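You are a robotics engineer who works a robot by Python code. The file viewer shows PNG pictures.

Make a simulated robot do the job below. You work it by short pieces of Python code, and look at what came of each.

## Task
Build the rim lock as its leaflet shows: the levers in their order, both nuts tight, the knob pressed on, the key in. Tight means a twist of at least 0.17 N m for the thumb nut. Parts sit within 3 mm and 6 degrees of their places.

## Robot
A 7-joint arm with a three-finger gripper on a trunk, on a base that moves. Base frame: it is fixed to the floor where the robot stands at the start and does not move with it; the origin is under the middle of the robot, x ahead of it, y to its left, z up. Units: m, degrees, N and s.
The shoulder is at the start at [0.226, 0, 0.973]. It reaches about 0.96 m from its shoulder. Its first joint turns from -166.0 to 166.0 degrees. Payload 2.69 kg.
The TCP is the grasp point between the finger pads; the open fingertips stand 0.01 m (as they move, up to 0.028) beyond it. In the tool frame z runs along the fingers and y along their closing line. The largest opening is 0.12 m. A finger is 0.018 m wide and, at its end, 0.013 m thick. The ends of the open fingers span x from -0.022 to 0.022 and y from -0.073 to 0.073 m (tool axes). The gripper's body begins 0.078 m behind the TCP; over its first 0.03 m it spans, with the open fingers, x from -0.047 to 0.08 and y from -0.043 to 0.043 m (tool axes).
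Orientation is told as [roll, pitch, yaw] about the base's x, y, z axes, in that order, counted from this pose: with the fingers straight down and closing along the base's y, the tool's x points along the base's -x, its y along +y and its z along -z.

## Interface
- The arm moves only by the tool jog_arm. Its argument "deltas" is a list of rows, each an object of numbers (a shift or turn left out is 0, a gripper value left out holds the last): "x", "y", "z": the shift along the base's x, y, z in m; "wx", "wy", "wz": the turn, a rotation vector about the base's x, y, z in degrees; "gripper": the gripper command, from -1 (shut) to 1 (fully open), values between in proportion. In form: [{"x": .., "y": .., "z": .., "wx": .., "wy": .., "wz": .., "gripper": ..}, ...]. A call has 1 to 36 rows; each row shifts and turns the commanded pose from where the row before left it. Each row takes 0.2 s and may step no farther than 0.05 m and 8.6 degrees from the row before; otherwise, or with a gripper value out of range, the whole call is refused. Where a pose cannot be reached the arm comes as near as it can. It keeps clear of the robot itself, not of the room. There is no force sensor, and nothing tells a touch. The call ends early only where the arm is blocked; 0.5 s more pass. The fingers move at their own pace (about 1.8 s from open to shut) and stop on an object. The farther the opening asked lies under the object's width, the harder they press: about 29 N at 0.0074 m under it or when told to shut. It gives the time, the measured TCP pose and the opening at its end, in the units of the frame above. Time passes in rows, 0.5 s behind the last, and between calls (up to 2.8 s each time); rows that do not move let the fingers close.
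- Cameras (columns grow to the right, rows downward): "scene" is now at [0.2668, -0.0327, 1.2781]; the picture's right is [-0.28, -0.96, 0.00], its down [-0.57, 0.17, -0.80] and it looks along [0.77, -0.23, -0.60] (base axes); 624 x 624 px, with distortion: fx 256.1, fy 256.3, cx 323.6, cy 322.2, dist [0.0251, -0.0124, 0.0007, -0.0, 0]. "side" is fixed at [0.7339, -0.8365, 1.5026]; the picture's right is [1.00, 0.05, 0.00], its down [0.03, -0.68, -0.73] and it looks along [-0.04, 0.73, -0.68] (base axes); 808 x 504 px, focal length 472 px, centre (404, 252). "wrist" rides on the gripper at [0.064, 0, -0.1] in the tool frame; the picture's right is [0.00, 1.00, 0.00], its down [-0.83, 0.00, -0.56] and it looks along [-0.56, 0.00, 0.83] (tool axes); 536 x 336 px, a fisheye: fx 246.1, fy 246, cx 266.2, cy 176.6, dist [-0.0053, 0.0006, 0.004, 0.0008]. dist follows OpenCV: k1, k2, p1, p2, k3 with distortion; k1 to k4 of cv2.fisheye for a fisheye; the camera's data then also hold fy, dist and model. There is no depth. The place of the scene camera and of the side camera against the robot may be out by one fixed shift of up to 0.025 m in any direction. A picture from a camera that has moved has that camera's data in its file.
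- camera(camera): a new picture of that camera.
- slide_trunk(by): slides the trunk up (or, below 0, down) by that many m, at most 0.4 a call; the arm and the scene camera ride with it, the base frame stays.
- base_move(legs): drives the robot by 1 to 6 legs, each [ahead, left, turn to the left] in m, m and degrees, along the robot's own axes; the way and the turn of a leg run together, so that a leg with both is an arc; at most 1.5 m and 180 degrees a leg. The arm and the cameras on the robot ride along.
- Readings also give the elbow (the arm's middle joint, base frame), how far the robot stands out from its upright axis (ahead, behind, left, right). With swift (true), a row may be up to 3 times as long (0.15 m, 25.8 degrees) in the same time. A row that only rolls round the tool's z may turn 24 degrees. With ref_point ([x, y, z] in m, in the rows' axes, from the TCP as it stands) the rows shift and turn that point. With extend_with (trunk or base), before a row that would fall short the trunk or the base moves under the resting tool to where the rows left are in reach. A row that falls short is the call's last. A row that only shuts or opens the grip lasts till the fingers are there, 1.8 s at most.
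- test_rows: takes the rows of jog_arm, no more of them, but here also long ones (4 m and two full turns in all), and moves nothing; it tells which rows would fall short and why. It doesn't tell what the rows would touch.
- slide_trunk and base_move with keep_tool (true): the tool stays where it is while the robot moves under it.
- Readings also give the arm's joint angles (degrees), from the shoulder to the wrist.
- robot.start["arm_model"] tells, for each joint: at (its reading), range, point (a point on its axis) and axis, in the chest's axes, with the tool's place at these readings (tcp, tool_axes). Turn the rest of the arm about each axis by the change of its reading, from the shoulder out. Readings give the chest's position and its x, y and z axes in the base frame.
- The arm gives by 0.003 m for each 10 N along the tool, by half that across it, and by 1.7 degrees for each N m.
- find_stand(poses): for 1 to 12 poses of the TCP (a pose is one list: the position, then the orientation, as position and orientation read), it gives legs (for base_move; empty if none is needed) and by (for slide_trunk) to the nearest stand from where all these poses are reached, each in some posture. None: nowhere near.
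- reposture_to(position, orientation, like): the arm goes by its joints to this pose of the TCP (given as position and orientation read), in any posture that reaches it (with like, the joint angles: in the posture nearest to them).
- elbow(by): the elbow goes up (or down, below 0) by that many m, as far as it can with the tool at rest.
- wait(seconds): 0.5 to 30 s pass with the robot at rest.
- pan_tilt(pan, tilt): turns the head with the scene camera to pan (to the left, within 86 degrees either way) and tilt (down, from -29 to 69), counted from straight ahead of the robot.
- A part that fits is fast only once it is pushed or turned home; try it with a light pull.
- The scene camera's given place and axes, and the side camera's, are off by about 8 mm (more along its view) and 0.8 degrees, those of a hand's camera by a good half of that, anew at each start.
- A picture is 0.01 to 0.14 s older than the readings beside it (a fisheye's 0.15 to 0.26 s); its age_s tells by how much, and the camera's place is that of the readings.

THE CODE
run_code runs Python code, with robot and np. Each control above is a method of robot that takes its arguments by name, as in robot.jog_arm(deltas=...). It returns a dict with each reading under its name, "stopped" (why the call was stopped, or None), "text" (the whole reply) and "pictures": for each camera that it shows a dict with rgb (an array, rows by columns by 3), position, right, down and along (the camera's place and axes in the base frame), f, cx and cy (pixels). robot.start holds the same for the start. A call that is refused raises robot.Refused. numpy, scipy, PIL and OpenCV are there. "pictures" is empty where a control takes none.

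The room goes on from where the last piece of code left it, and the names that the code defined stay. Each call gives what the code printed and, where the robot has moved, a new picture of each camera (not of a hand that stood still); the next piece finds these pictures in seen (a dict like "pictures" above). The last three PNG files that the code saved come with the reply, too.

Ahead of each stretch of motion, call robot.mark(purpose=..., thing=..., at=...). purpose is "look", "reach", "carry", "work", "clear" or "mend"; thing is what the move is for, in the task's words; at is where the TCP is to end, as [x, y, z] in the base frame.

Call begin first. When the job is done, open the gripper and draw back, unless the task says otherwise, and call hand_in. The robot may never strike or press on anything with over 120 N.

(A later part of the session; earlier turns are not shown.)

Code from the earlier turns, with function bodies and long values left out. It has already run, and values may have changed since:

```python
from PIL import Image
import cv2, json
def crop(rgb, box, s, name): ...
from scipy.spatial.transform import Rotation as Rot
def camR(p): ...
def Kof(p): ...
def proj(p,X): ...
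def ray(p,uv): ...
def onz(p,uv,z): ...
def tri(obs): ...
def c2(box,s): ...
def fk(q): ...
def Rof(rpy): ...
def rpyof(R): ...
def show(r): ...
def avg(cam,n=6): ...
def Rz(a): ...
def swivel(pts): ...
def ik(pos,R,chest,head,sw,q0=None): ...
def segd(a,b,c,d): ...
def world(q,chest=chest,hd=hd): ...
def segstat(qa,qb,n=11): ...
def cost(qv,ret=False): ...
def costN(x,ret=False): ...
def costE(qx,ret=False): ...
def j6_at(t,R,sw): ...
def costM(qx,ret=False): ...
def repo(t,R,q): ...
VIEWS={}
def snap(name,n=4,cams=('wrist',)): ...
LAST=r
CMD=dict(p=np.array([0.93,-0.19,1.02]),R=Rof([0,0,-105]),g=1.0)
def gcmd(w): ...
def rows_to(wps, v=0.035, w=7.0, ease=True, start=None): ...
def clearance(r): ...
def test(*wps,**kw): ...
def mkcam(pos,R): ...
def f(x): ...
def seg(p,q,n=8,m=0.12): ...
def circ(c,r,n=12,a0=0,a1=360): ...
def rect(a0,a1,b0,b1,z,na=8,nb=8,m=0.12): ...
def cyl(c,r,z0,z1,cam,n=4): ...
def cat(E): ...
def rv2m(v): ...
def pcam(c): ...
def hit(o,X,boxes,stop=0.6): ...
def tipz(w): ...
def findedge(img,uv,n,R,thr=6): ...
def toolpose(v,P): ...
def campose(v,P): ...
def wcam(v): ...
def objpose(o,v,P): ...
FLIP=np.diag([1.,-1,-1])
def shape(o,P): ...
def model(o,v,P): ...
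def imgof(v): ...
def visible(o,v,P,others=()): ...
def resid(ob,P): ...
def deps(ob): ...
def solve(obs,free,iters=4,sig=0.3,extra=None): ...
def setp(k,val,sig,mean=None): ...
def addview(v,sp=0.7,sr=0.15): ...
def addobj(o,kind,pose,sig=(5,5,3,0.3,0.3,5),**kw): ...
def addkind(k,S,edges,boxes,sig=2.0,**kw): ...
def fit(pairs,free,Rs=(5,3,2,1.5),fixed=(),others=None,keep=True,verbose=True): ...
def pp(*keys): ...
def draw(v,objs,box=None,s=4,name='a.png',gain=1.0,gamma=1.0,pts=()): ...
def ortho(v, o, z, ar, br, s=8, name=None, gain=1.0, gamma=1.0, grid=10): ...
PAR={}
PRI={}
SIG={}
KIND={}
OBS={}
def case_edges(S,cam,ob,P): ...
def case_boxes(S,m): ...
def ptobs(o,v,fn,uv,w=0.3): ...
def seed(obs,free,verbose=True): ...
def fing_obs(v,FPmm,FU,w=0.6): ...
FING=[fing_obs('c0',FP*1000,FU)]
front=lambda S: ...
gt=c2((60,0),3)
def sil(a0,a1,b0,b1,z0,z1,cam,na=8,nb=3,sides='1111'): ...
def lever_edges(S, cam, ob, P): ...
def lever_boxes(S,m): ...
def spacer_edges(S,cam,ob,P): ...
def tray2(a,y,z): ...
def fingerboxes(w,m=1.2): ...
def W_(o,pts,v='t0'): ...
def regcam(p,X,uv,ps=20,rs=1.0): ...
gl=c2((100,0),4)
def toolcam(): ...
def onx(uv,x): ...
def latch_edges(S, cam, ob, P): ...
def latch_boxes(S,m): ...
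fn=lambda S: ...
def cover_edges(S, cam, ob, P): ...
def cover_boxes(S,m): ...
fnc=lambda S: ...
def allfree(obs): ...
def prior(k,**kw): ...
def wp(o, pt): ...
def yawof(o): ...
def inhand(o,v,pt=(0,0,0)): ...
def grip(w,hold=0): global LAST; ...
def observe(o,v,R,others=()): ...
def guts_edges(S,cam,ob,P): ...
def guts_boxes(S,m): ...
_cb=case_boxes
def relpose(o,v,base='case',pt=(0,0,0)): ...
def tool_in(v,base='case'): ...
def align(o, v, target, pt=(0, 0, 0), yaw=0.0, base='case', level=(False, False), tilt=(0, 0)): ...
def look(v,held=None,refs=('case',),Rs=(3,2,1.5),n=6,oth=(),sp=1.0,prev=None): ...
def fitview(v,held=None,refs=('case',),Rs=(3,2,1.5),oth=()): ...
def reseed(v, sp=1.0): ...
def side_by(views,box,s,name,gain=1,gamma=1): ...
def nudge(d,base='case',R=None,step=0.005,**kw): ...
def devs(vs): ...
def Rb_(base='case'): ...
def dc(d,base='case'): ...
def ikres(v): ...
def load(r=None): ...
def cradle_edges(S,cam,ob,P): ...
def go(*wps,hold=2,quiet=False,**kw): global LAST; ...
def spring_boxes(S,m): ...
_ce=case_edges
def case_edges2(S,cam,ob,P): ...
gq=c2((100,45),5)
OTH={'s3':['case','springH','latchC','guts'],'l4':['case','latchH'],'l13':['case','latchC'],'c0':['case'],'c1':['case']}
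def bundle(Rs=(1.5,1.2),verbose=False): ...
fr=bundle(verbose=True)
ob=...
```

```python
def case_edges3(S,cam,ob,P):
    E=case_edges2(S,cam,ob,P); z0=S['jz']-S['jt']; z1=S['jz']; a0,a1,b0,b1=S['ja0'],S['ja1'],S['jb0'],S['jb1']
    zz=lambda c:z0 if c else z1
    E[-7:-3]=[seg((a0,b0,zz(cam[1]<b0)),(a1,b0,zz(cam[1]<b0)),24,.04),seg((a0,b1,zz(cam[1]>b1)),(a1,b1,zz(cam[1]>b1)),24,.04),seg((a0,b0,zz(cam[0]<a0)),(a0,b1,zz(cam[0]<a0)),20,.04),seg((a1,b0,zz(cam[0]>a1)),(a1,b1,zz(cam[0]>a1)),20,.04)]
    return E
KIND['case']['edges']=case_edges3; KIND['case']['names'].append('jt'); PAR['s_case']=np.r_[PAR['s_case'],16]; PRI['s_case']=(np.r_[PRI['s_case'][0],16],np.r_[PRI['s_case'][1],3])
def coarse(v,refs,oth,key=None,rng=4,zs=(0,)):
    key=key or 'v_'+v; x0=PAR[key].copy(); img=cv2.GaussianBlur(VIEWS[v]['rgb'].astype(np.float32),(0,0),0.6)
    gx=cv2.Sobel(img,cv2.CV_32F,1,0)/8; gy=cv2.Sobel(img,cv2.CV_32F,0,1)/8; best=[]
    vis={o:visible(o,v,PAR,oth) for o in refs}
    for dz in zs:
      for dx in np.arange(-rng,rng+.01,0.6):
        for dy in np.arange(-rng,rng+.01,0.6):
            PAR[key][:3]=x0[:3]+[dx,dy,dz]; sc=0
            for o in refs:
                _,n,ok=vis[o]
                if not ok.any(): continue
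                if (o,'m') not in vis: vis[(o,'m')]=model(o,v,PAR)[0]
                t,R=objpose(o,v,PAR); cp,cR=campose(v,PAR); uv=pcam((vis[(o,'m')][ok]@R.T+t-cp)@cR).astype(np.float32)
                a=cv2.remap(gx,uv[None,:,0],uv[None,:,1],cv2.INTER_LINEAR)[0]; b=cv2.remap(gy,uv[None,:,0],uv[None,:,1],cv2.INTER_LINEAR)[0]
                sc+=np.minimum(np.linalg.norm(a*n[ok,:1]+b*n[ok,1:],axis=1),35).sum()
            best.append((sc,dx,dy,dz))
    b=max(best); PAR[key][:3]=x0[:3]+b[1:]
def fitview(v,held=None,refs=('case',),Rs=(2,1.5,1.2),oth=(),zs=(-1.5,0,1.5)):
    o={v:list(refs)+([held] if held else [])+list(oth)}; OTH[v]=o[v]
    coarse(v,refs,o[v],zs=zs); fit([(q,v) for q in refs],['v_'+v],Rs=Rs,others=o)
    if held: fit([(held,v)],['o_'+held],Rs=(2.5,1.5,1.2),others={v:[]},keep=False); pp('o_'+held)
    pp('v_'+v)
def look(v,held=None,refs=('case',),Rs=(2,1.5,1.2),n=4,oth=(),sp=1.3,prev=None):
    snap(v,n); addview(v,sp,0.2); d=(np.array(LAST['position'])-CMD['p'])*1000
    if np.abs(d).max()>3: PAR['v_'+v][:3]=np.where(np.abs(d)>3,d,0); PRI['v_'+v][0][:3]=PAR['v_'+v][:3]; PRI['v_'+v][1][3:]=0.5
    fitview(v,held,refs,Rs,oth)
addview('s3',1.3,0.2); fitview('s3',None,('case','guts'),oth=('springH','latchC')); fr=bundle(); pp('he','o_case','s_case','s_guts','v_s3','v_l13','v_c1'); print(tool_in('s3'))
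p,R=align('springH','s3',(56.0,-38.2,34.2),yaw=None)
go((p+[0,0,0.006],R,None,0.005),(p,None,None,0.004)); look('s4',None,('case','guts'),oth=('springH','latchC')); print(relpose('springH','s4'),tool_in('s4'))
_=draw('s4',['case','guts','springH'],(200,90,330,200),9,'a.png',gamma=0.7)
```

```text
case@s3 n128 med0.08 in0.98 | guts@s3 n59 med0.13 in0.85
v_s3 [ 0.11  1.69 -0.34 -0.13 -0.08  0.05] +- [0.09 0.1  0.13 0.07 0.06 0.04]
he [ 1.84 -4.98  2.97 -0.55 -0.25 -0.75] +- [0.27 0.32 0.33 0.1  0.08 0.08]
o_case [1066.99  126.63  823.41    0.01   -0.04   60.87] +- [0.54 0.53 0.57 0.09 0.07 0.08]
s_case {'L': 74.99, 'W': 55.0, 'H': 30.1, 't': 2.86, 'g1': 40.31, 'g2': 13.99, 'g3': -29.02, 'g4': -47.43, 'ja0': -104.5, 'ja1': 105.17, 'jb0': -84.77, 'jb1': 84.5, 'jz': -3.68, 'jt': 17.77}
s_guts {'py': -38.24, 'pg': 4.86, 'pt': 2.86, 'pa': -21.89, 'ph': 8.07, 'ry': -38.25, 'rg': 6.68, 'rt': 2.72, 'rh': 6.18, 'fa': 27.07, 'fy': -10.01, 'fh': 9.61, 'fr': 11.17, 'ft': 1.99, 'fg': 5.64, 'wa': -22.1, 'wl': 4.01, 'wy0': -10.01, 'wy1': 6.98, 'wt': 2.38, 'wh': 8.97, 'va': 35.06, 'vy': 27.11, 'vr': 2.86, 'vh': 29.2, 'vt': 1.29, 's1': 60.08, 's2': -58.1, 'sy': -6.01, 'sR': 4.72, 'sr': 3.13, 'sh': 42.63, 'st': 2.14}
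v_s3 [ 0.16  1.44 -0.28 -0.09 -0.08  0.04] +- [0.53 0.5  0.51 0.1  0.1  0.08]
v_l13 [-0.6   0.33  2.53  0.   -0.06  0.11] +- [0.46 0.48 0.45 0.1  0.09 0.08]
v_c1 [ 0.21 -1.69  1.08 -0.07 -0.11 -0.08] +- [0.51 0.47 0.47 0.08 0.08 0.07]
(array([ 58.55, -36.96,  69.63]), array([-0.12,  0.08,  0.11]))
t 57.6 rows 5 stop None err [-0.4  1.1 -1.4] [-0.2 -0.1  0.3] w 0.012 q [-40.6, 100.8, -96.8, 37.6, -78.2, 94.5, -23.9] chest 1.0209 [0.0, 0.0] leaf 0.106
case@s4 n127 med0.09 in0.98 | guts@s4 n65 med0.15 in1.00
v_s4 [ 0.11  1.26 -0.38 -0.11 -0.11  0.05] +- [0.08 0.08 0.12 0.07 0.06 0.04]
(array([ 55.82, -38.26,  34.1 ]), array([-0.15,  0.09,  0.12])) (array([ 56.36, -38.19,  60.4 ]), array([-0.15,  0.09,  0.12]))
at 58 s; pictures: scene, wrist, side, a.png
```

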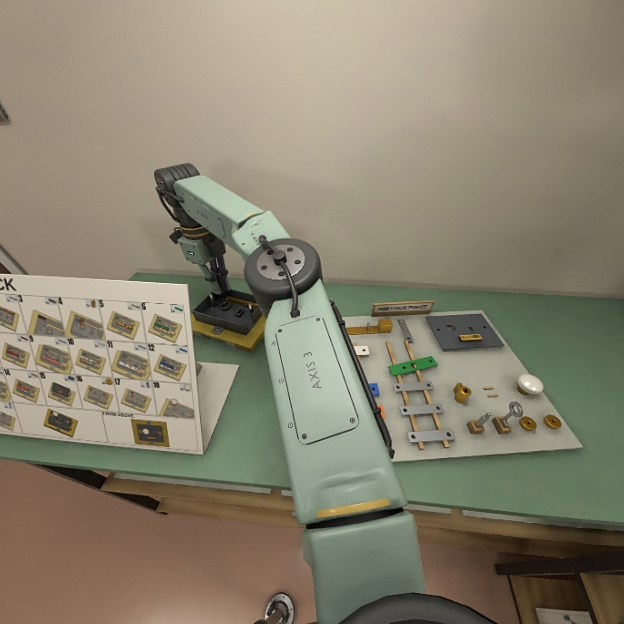

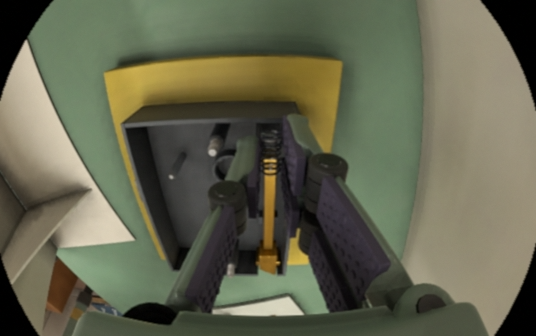

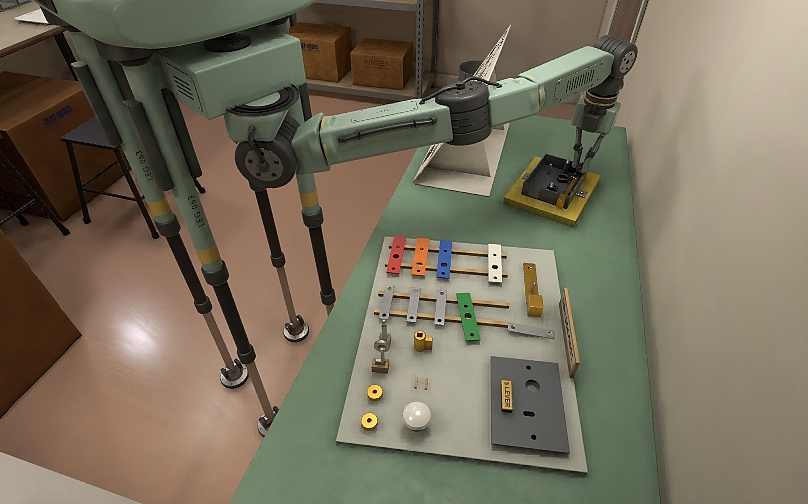

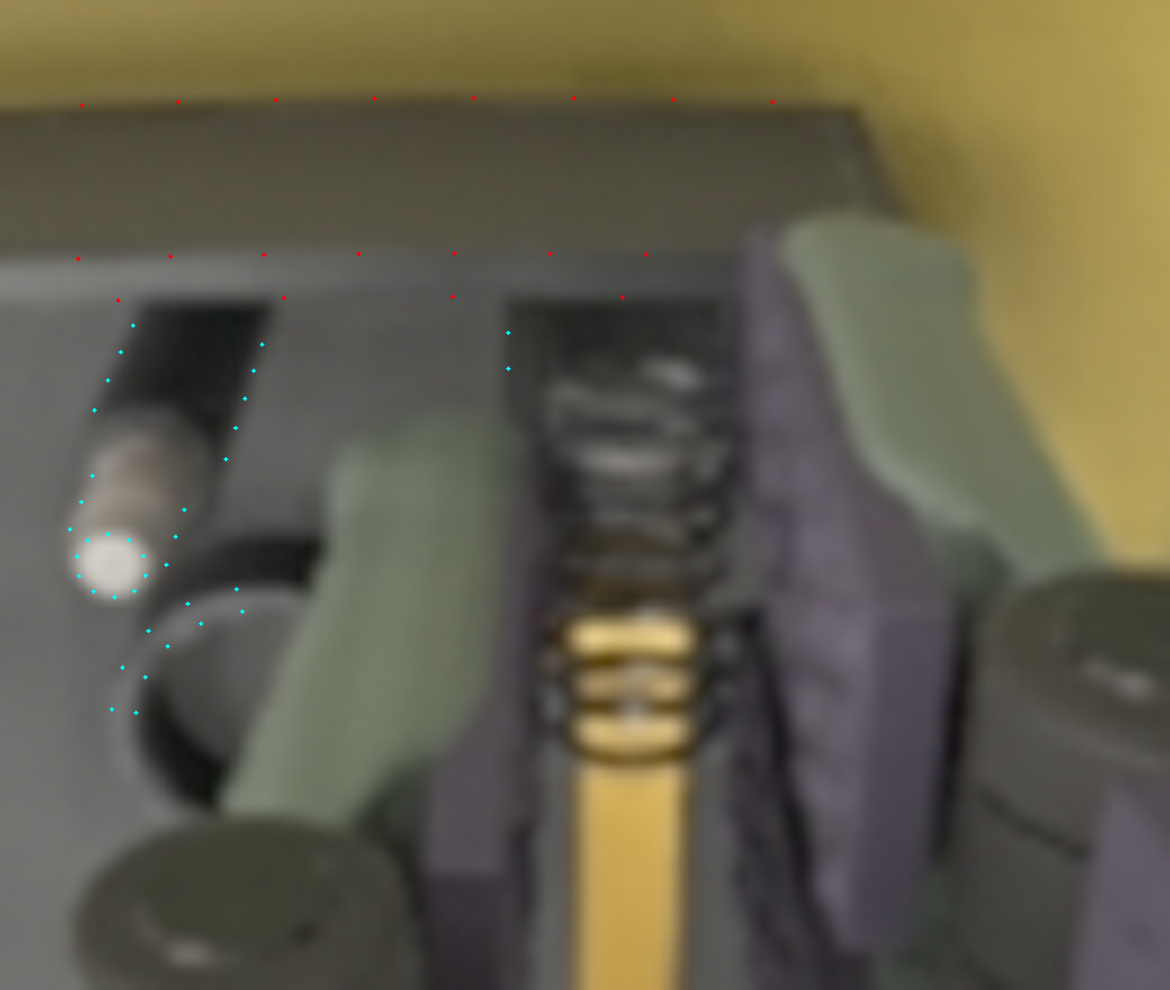

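```python
nudge((0.2,0,-2.4),step=0.003); look('s5',None,('case','guts'),oth=('springH','latchC')); print(relpose('springH','s5'),tool_in('s5'))
```

```text
t 58.3 rows 3 stop None err [-0.5  1.   0.7] [-0.1 -0.3  0.3] w 0.012 q [-40.4, 100.8, -96.8, 37.9, -78.3, 94.3, -23.7] chest 1.0209 [-0.0003, 0.0] leaf 0.107
case@s5 n125 med0.10 in0.94 | guts@s5 n67 med0.12 in0.97
v_s5 [ 0.1   1.    1.86 -0.06 -0.23  0.04] +- [0.08 0.08 0.12 0.07 0.06 0.04]
(array([ 55.84, -38.41,  33.94]), array([-0.23, -0.02,  0.11])) (array([ 56.33, -38.3 ,  60.24]), array([-0.23, -0.02,  0.11]))
at 58 s; pictures: scene, wrist, side
```

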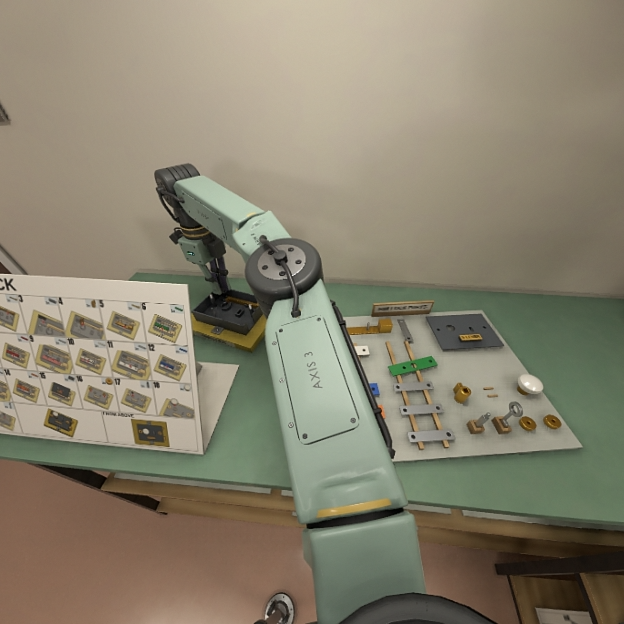

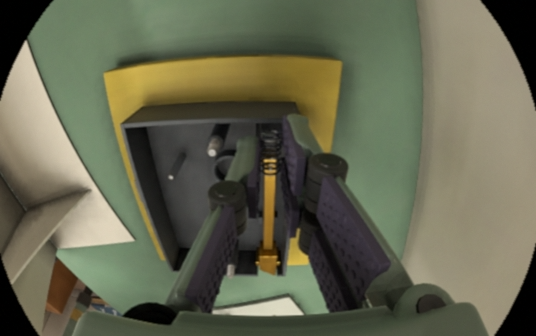

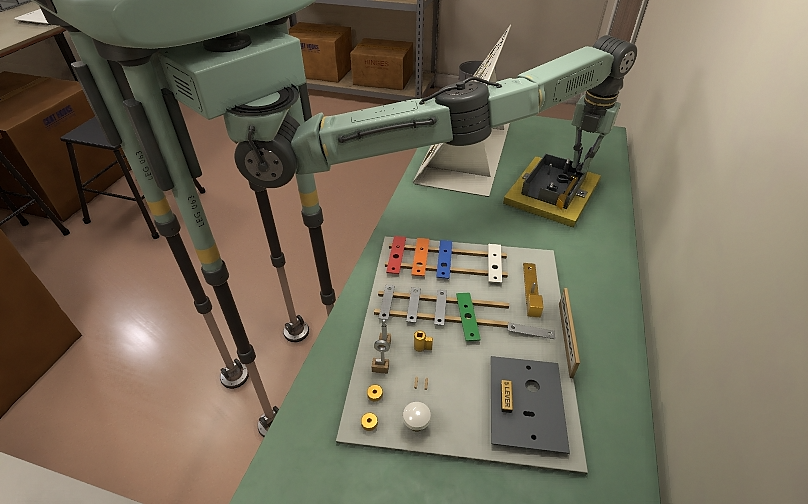

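```python
robot.mark(purpose='clear',thing='spring',at=[float(v) for v in CMD['p']])
grip(0.018,hold=1); snap('s6',4,('wrist','side','scene'))
side_by(['s5','s6'],(225,100,315,190),8,'a.png',gamma=.6); side_by(['l12_side','s6_side'],(555,150,600,200),14,'b.png',gamma=.6)
```

```text
t 59.1 grip 0.0173 None err [-0.5  1.8  1.9]
at 59 s; pictures: scene, wrist, side, a.png, b.png
```

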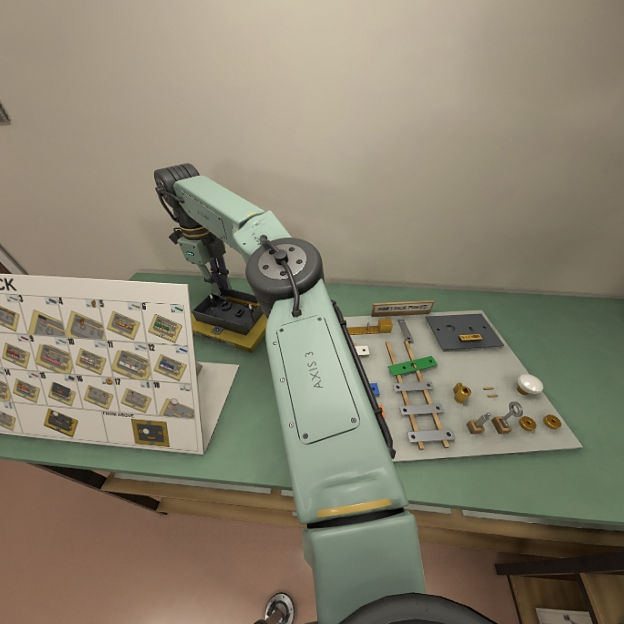

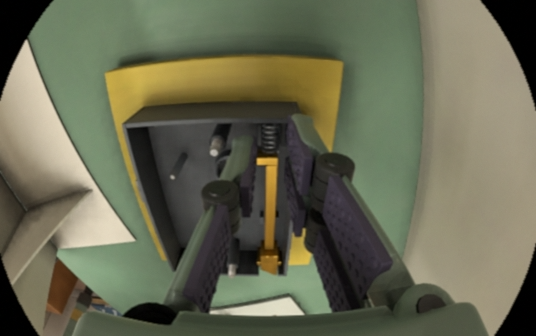

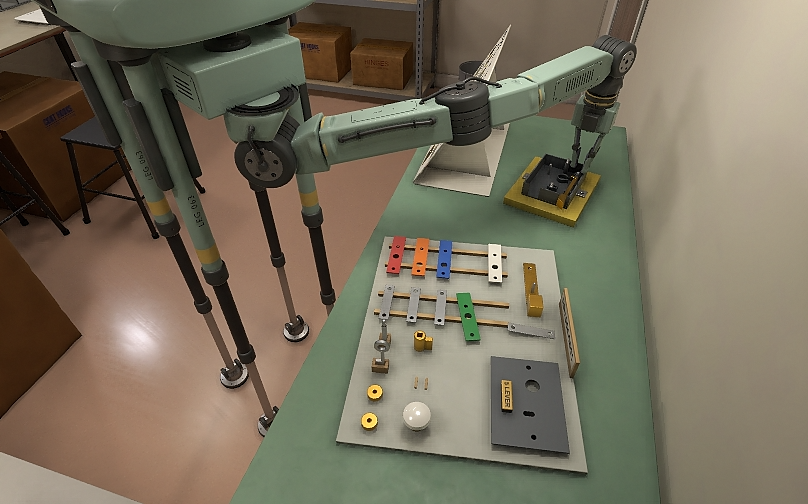

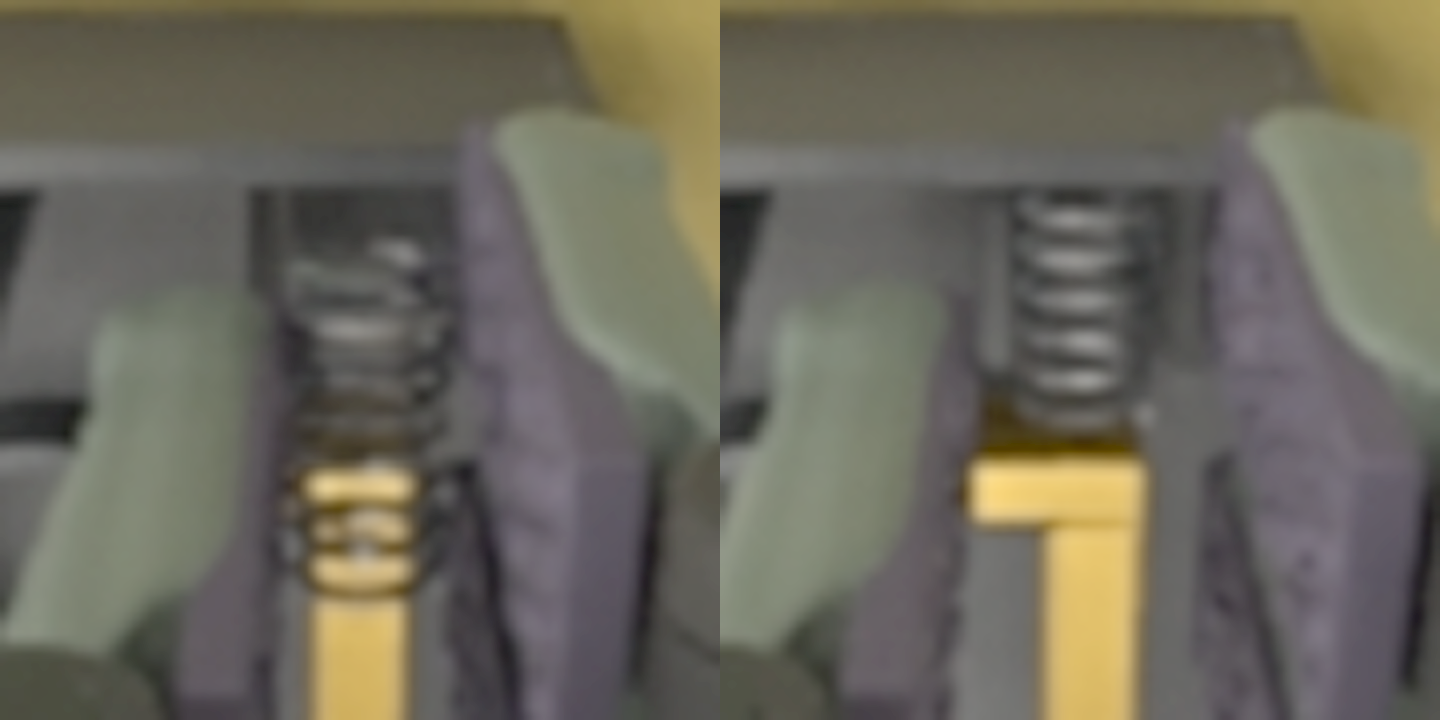

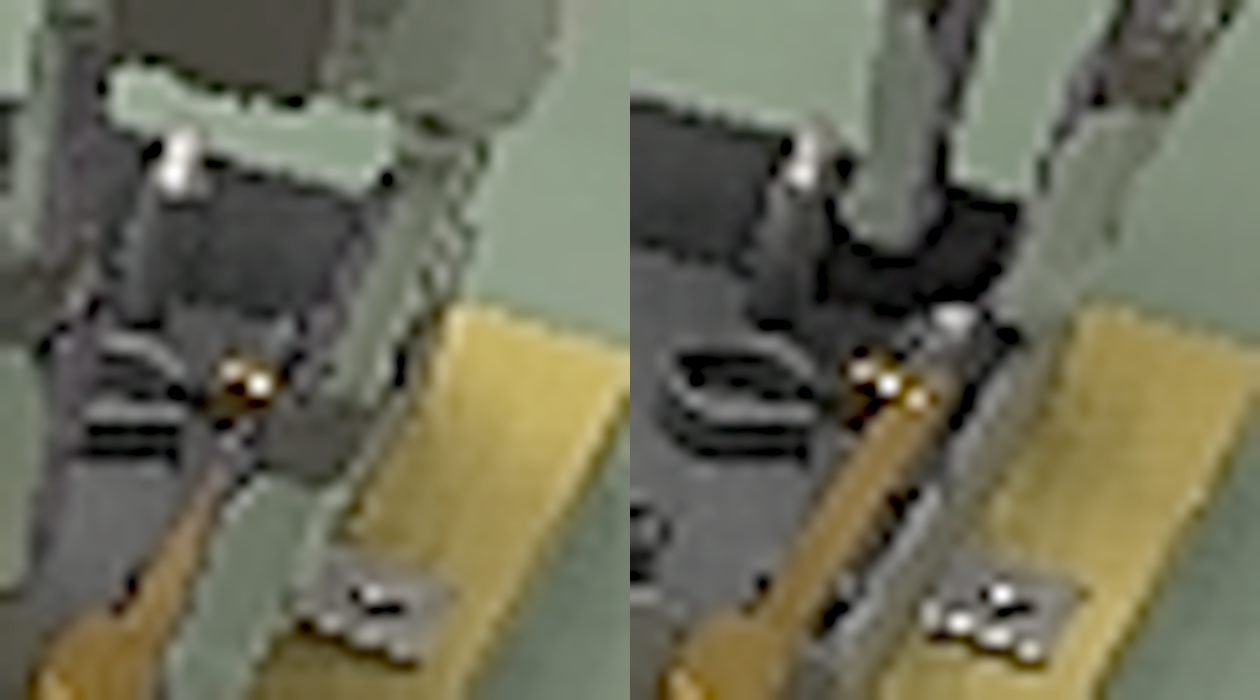

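```python
addview('s6',1.3,0.2); fitview('s6',None,('case','guts'),oth=('latchC',)); PRI['o_latchC'][1][:]=(2,1,1,.3,.5,1)
fit([('latchC','s6'),('latchC','l13')],['o_latchC'],Rs=(2,1.5),others=OTH,keep=False); pp('o_latchC')
def fol_edges(S,cam,ob,P):  # origin: centre of the base; arm toward -y
    E=[circ((0,0,S['h']),S['r'],20)]+cyl((0,0),S['r'],3,S['h']-2,cam,5)+rect(-S['q'],S['q'],-S['q'],S['q'],S['h'],3,3,.25)
    E+=sil(-S['aw'],S['aw'],-S['al'],-S['r']-1.5,0,S['ah'],cam,3,4,'1011')
    E+=[seg((s*S['aw'],-S['al'],S['ah']),(s*S['aw'],-S['r']-2,S['ah']),3,.2) for s in (1,-1)]
    return E
def fol_boxes(S,m):
    r=S['r']; return [tuple(np.array(b)+np.array([-m,m]*3)) for b in [(-r*.7,r*.7,-r*.7,r*.7,0,S['h']),(-r*.92,r*.92,-r*.38,r*.38,0,S['h']),(-r*.38,r*.38,-r*.92,r*.92,0,S['h']),(-S['aw'],S['aw'],-S['al'],0,0,S['ah'])]]
addkind('fol',dict(r=(10,.5),h=(33,2),q=(4.5,.5),aw=(4,.5),al=(22,1),ah=(22,2)),fol_edges,fol_boxes)
addobj('fol','fol',[752.8,-348.5,807.6,0,0,85.7],sig=(4,4,0.7,.1,.1,3),fm=0.5)
ob=[ptobs('fol','l0',lambda S:[(0,0,S['h']),(0,-S['al'],S['ah'])],[gl(234,245),gl(368,224)],1),ptobs('fol','t0',lambda S:[(0,0,S['h'])],[gt(378,652)],1),ptobs('fol','s0',lambda S:[(0,0,S['h']),(0,-S['al'],S['ah'])],[(255,22),(301,23)],1),ptobs('fol','s1',lambda S:[(0,0,S['h'])],[(251.5,22.5)],1)]
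seed(ob,['o_fol','s_fol']); fit([('fol',v) for v in ('l0','t0','s0','s1')],['o_fol','s_fol'],Rs=(2,1.5,1.2)); pp('o_fol','s_fol'); print(SIG['s_fol'])
Image.fromarray(np.hstack([draw('s1',['fol'],(215,0,320,60),7,'x.png'),draw('l0',['fol'],(130,30,215,90),7,'x.png')])).save('a.png')
```

```text
case@s6 n136 med0.09 in0.98 | guts@s6 n73 med0.16 in0.90
v_s6 [-0.72  1.62  2.18 -0.04 -0.23  0.03] +- [0.07 0.07 0.12 0.06 0.06 0.04]
latchC@s6 n78 med0.21 in0.81 | latchC@l13 n65 med0.21 in0.91
o_latchC [-71.4  -38.72   0.82  -0.38   0.09  -0.03] +- [0.23 0.09 0.24 0.24 0.33 0.08]
[1.6, 0.5, 0.9, 0.4]
fol@l0 n56 med0.14 in0.88 | fol@t0 n52 med0.19 in0.92 | fol@s0 n45 med0.28 in0.64 | fol@s1 n44 med0.18 in0.80
o_fol [ 755.01 -348.09  808.14   -0.02   -0.03   86.44] +- [0.07 0.07 0.39 0.1  0.09 0.2 ]
s_fol {'r': 9.82, 'h': 34.07, 'q': 4.62, 'aw': 3.61, 'al': 21.27, 'ah': 25.24}
[0.0386 0.4305 0.0417 0.0417 0.1193 0.5893]
at 59 s; pictures: x.png, a.png
```

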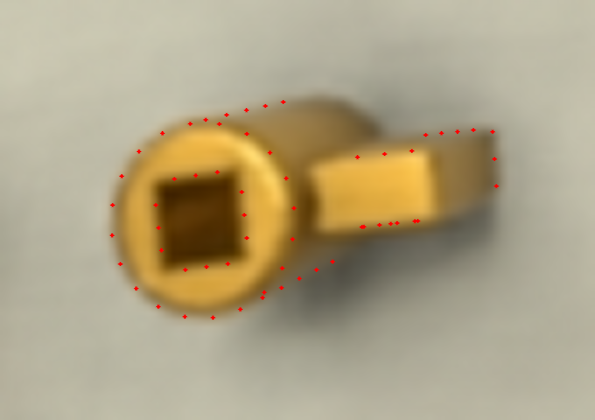

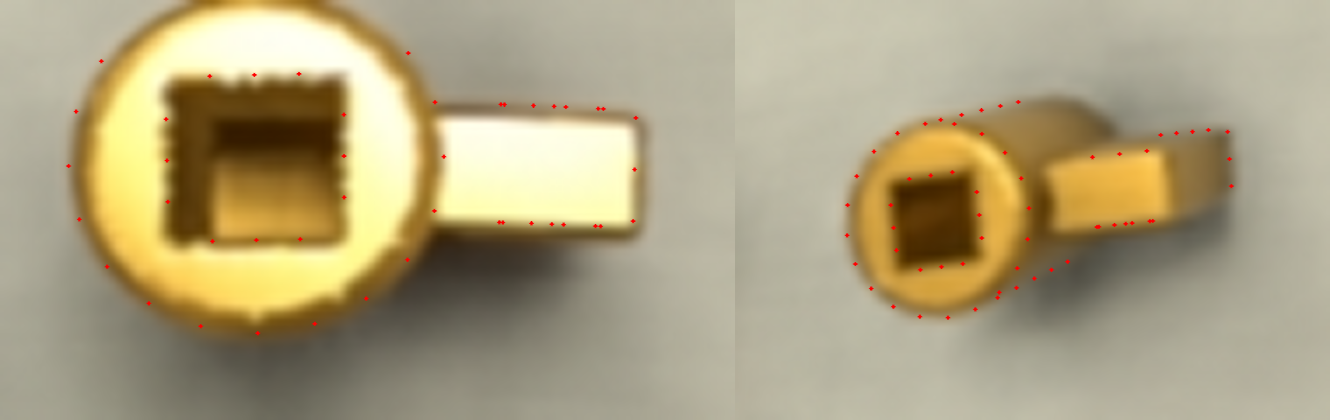

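```python
EXT=3.1
def leave(thing,up=0.035):
    robot.mark(purpose='clear',thing=thing,at=[float(v) for v in CMD['p']+[0,0,up]])
    go((CMD['p']+[0,0,up*0.45],None,None,0.02),(CMD['p']+[-0.004,-0.008,up],None,None,0.035),ease=False,hold=0,quiet=True)
leave('spring',0.032)
pg=wp('fol',(0,0.4,26.7+27.6+EXT))
robot.mark(purpose='reach',thing='follower',at=[float(v) for v in pg])
go((wp('case',(-40,-30,100)),-116,gcmd(0.030),0.04),((0.87,-0.2,0.93),-102,None,0.045),(pg+[0.008,0.012,0.04],-95,None,0.045),(pg+[0,0,0.014],yawof('fol'),None,0.025))
look('f0',None,('cover','fol','cradle')); print(inhand('fol','f0'))
_=draw('f0',['fol'],(210,90,340,200),8,'a.png')
```

```text
t 64.0 rows 20 stop None err [ 0.1  0.3 -0.7] [ 0.1 -0.2 -0.2] w 0.0295 q [65.5, 97.1, -79.4, 121.6, -78.2, 95.1, -69.5] chest 1.0237 [-0.0001, 0.0] leaf 0.375
cover@f0 n83 med0.10 in0.95 | fol@f0 n45 med0.28 in0.71 | cradle@f0 n24 med0.31 in0.83
v_f0 [ 0.13  0.87 -0.48  0.17  0.07 -0.16] +- [0.11 0.19 0.35 0.1  0.08 0.05]
(array([ -1.06,  -0.45, -70.91]), array([-0.1 ,  0.14,  0.16]))
at 64 s; pictures: scene, wrist, side, a.png
```

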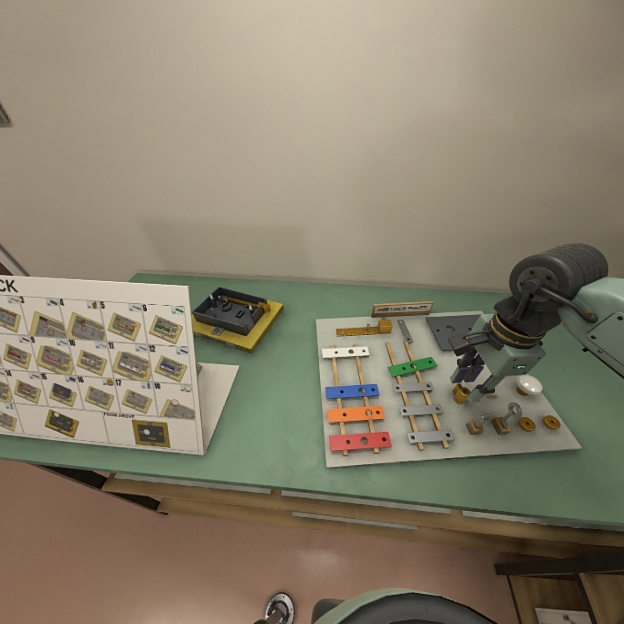

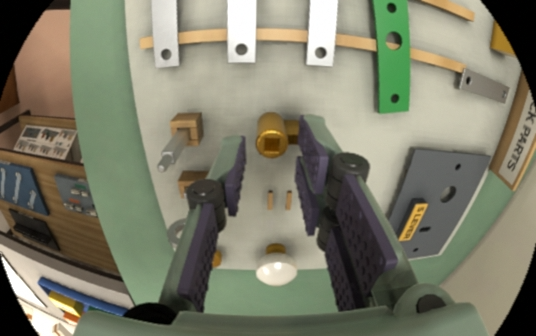

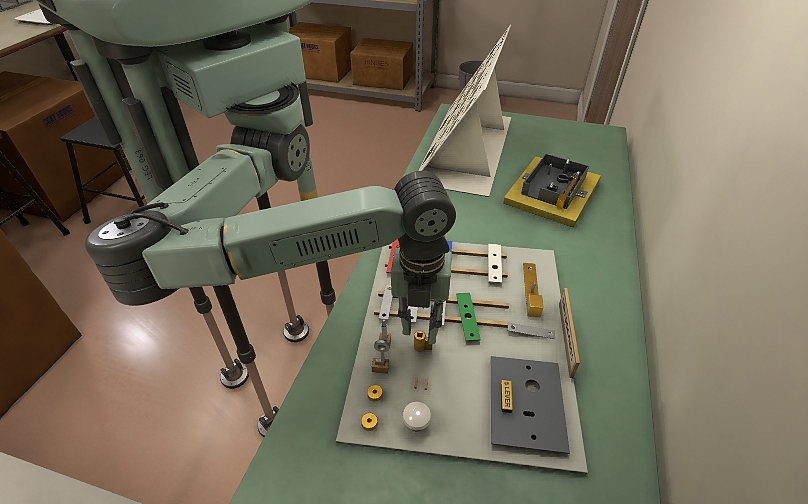

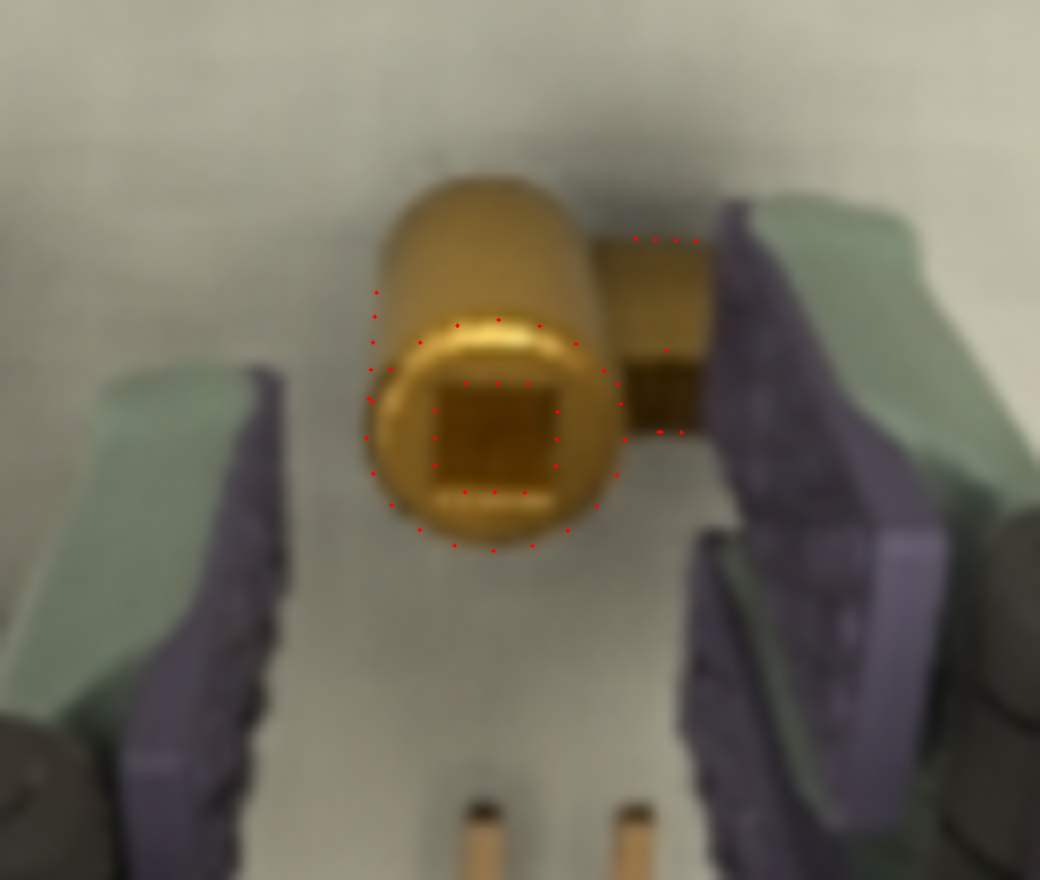

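```python
_fe=fol_edges
KIND['fol']['edges']=lambda S,cam,ob,P:_fe(S,cam,ob,P)+[circ((0,0,0.3),S['r'],24)]
fit([('fol',v) for v in ('l0','t0','s0','s1','f0')]+[('cover','f0'),('green','f0'),('sp3','f0'),('sp3','t0')],['o_fol','s_fol','v_f0','o_sp3','s_spacer'],Rs=(2,1.5,1.2)); pp('o_fol','s_fol','v_f0','o_sp3','s_spacer')
def tograsp(o,v,pt,yaw=0.0):
    # commanded pose that puts the TCP at point pt of object o, square to it, as seen in view v
    t,R=objpose(o,v,PAR); tp,tR=toolpose(v,PAR); pc,Rc=VIEWS[v]['cmd']
    e=Rot.from_matrix(FLIP@tR.T@R).as_euler('xyz',degrees=True)[2]
    return pc+(t+R@np.array(pt,float)-tp)/1000, Rz(0 if yaw is None else e+yaw)@Rc
S=shape('fol',PAR); print(inhand('fol','f0'))
p,R=tograsp('fol','f0',(0,0.4,S['ah']+1.5+27.6+EXT))
go((p+[0,0,0.008],R,None,0.008),(p,None,None,0.008),hold=1); grip(0.011,hold=1)
look('f1',None,('cover','green','sp3')); print(inhand('fol','f1'))
x,e=inhand('fol','f1'); addobj('folH','fol',[0,-0.42,x[2],0,0,e[2]],sig=(.7,.4,.3,.5,.5,3),held=True,fm=0.2)
fit([('folH','f1')],['o_folH'],Rs=(2,1.5,1.2),keep=False); pp('o_folH')
_=draw('f1',['folH'],(210,90,340,200),8,'a.png',gamma=.7)
```

```text
fol@l0 n64 med0.14 in0.81 | fol@t0 n60 med0.18 in0.90 | fol@s0 n47 med0.35 in0.66 | fol@s1 n46 med0.21 in0.78 | fol@f0 n59 med0.18 in0.81 | cover@f0 n82 med0.10 in0.95 | green@f0 n69 med0.14 in0.83 | sp3@f0 n30 med0.17 in1.00 | sp3@t0 n60 med0.13 in0.98
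o_fol [ 754.98 -348.06  808.15    0.01   -0.06   86.41] +- [0.06 0.06 0.25 0.09 0.09 0.18]
s_fol {'r': 9.78, 'h': 34.07, 'q': 4.59, 'aw': 3.6, 'al': 21.2, 'ah': 25.74}
v_f0 [ 0.32  1.09  0.06  0.25  0.18 -0.21] +- [0.1  0.16 0.22 0.08 0.08 0.04]
o_sp3 [ 794.18 -230.63  817.71   -0.02   -0.01   85.53] +- [0.18 0.13 0.3  0.15 0.14 0.2 ]
s_spacer {'e': 8.43, 'w': 8.52, 't': 1.2, 'r': 3.52}
(array([ -1.34,  -0.39, -71.44]), array([-0.19,  0.17,  0.18]))
t 64.8 rows 3 stop None err [-0.8  1.6 -2. ] [ 0.2 -0.   0.1] w 0.0295 q [65.5, 96.1, -81.1, 122.1, -79.9, 94.2, -69.9] chest 1.0237 [0.0, 0.0] leaf 0.375
t 65.7 grip 0.0189 None err [-0.9  1.6 -2. ]
cover@f1 n85 med0.09 in0.88 | green@f1 n68 med0.16 in0.87 | sp3@f1 n30 med0.16 in0.90
v_f1 [ 0.46  2.02 -0.97  0.23  0.12  0.03] +- [0.09 0.12 0.27 0.07 0.09 0.04]
(array([ -1.11,  -0.43, -56.91]), array([-0.12,  0.17, -0.24]))
folH@f1 n45 med0.23 in0.87
o_folH [ -0.75  -0.51 -57.    -0.11   0.35  -1.  ] +- [0.17 0.13 0.28 0.28 0.28 2.21]
at 66 s; pictures: scene, wrist, side, a.png
```

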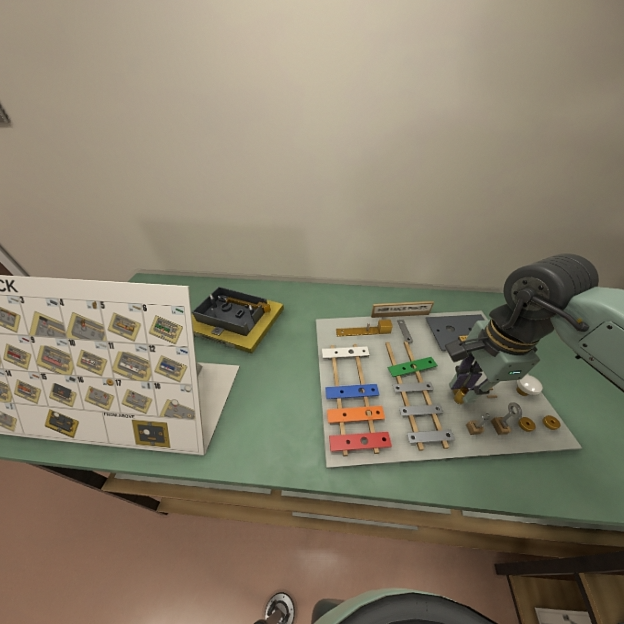

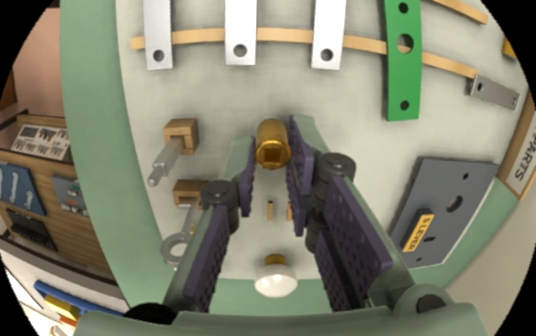

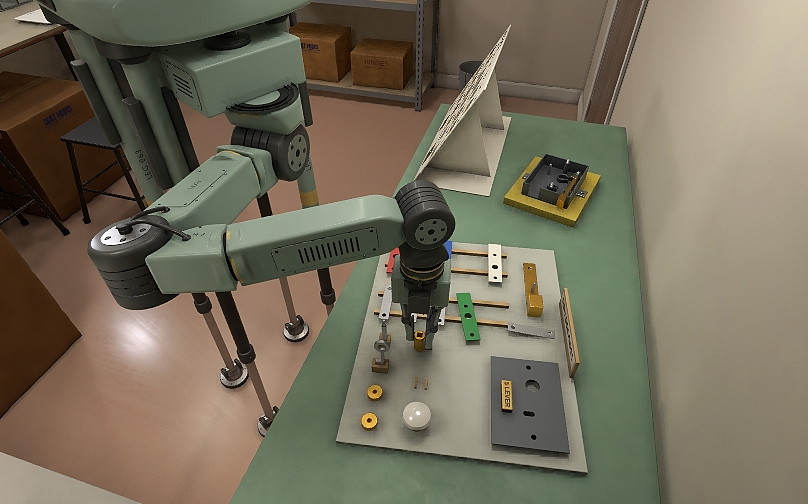

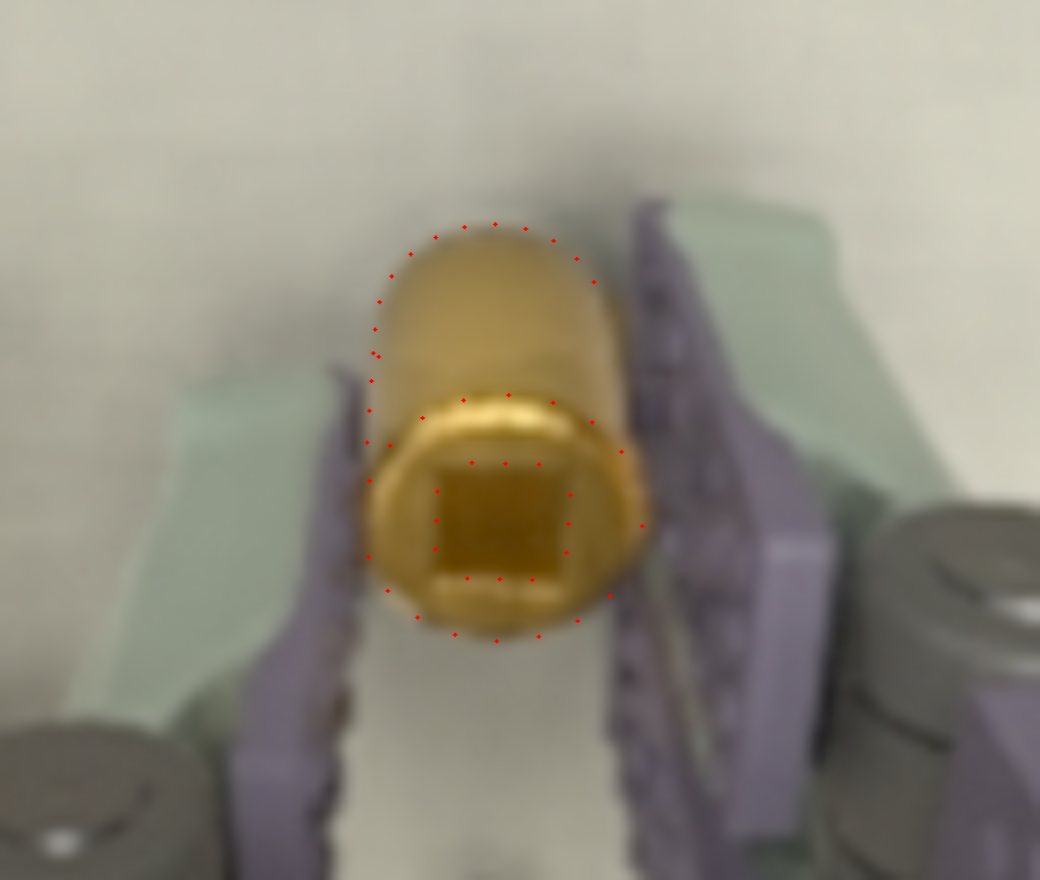

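```python
DEV=np.array([0.1,1.3,-0.4])/1000
def place_pose(o,target,pt=(0,0,0),yaw=0.0):
    # nominal command that puts point pt of held part o at target (case axes), hand upright
    x=PAR['o_'+o]; Rh=Rz(x[5])@rv2m([x[3],x[4],0]); yw=yawof('case')+yaw-x[5]; Rt=Rof([0,0,yw])
    return wp('case',target)-Rt@FLIP@(x[:3]+Rh@np.array(pt,float))/1000-DEV, Rt
def carry(thing,ph,Rh,at,up=0.06,over=0.93,side=(-45,-10)):
    robot.mark(purpose='carry',thing=thing,at=[float(v) for v in at]); p0=CMD['p'].copy()
    pc=ph+dc((side[0],side[1],0)); pc[2]=over
    p1=p0+(pc-p0)*0.06; p1[2]=max(p0[2]+up,over-0.02); y1=rpyof(Rh)[2]; y0=rpyof(CMD['R'])[2]; dy=(y1-y0+180)%360-180
    pm=ph.copy(); pm[2]=(over+ph[2])/2+0.008 if over-ph[2]>0.02 else over
    return go((p0+[0,0,0.012],None,None,0.012),(p1,None,None,0.035),(pc,y0+dy*0.95,None,0.045),(np.r_[ph[:2]+0.15*(pc-ph)[:2],over-0.004],Rh,None,0.04),(ph,None,None,0.02))
PAR['o_folH'][5]=-1.0; PRI['o_folH'][0][:]=PAR['o_folH']; PRI['o_folH'][1][5]=0.7
Sg=shape('guts',PAR); ph,Rh=place_pose('folH',(Sg['fa'],Sg['fy'],15))
carry('follower',ph,Rh,ph-[0,0,0.015],over=0.936)
addobj('springC','spring',[56,-38.2,6,0,0,0],sig=(0,)*6,on='case')
look('f2','folH',('case','guts'),oth=('latchC','springC')); print(relpose('folH','f2'),tool_in('f2'))
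_=draw('f2',['case','guts','folH'],(190,60,350,220),7,'a.png',gamma=.7)
```

```text
t 70.0 rows 21 stop None err [-1.4  1.7 -1.8] [-0.  -0.1 -0.1] w 0.0189 q [-30.6, 104.6, -97.4, 57.6, -73.9, 91.6, -14.9] chest 1.0237 [0.0, 0.0] leaf 0.134
case@f2 n144 med0.12 in0.98 | guts@f2 n114 med0.17 in0.84
folH@f2 n39 med0.23 in0.79
o_folH [ -0.68  -0.38 -56.93  -0.04  -0.03  -1.09] +- [0.2  0.16 0.28 0.29 0.3  0.68]
v_f2 [-0.35  1.26 -1.24  0.06 -0.22 -0.31] +- [0.08 0.08 0.08 0.07 0.06 0.04]
(array([27.05, -9.67, 14.24]), array([-0.21, -0.15, -0.39])) (array([27.6 , -9.1 , 71.17]), array([-0.18, -0.12,  0.69]))
at 70 s; pictures: scene, wrist, side, a.png
```

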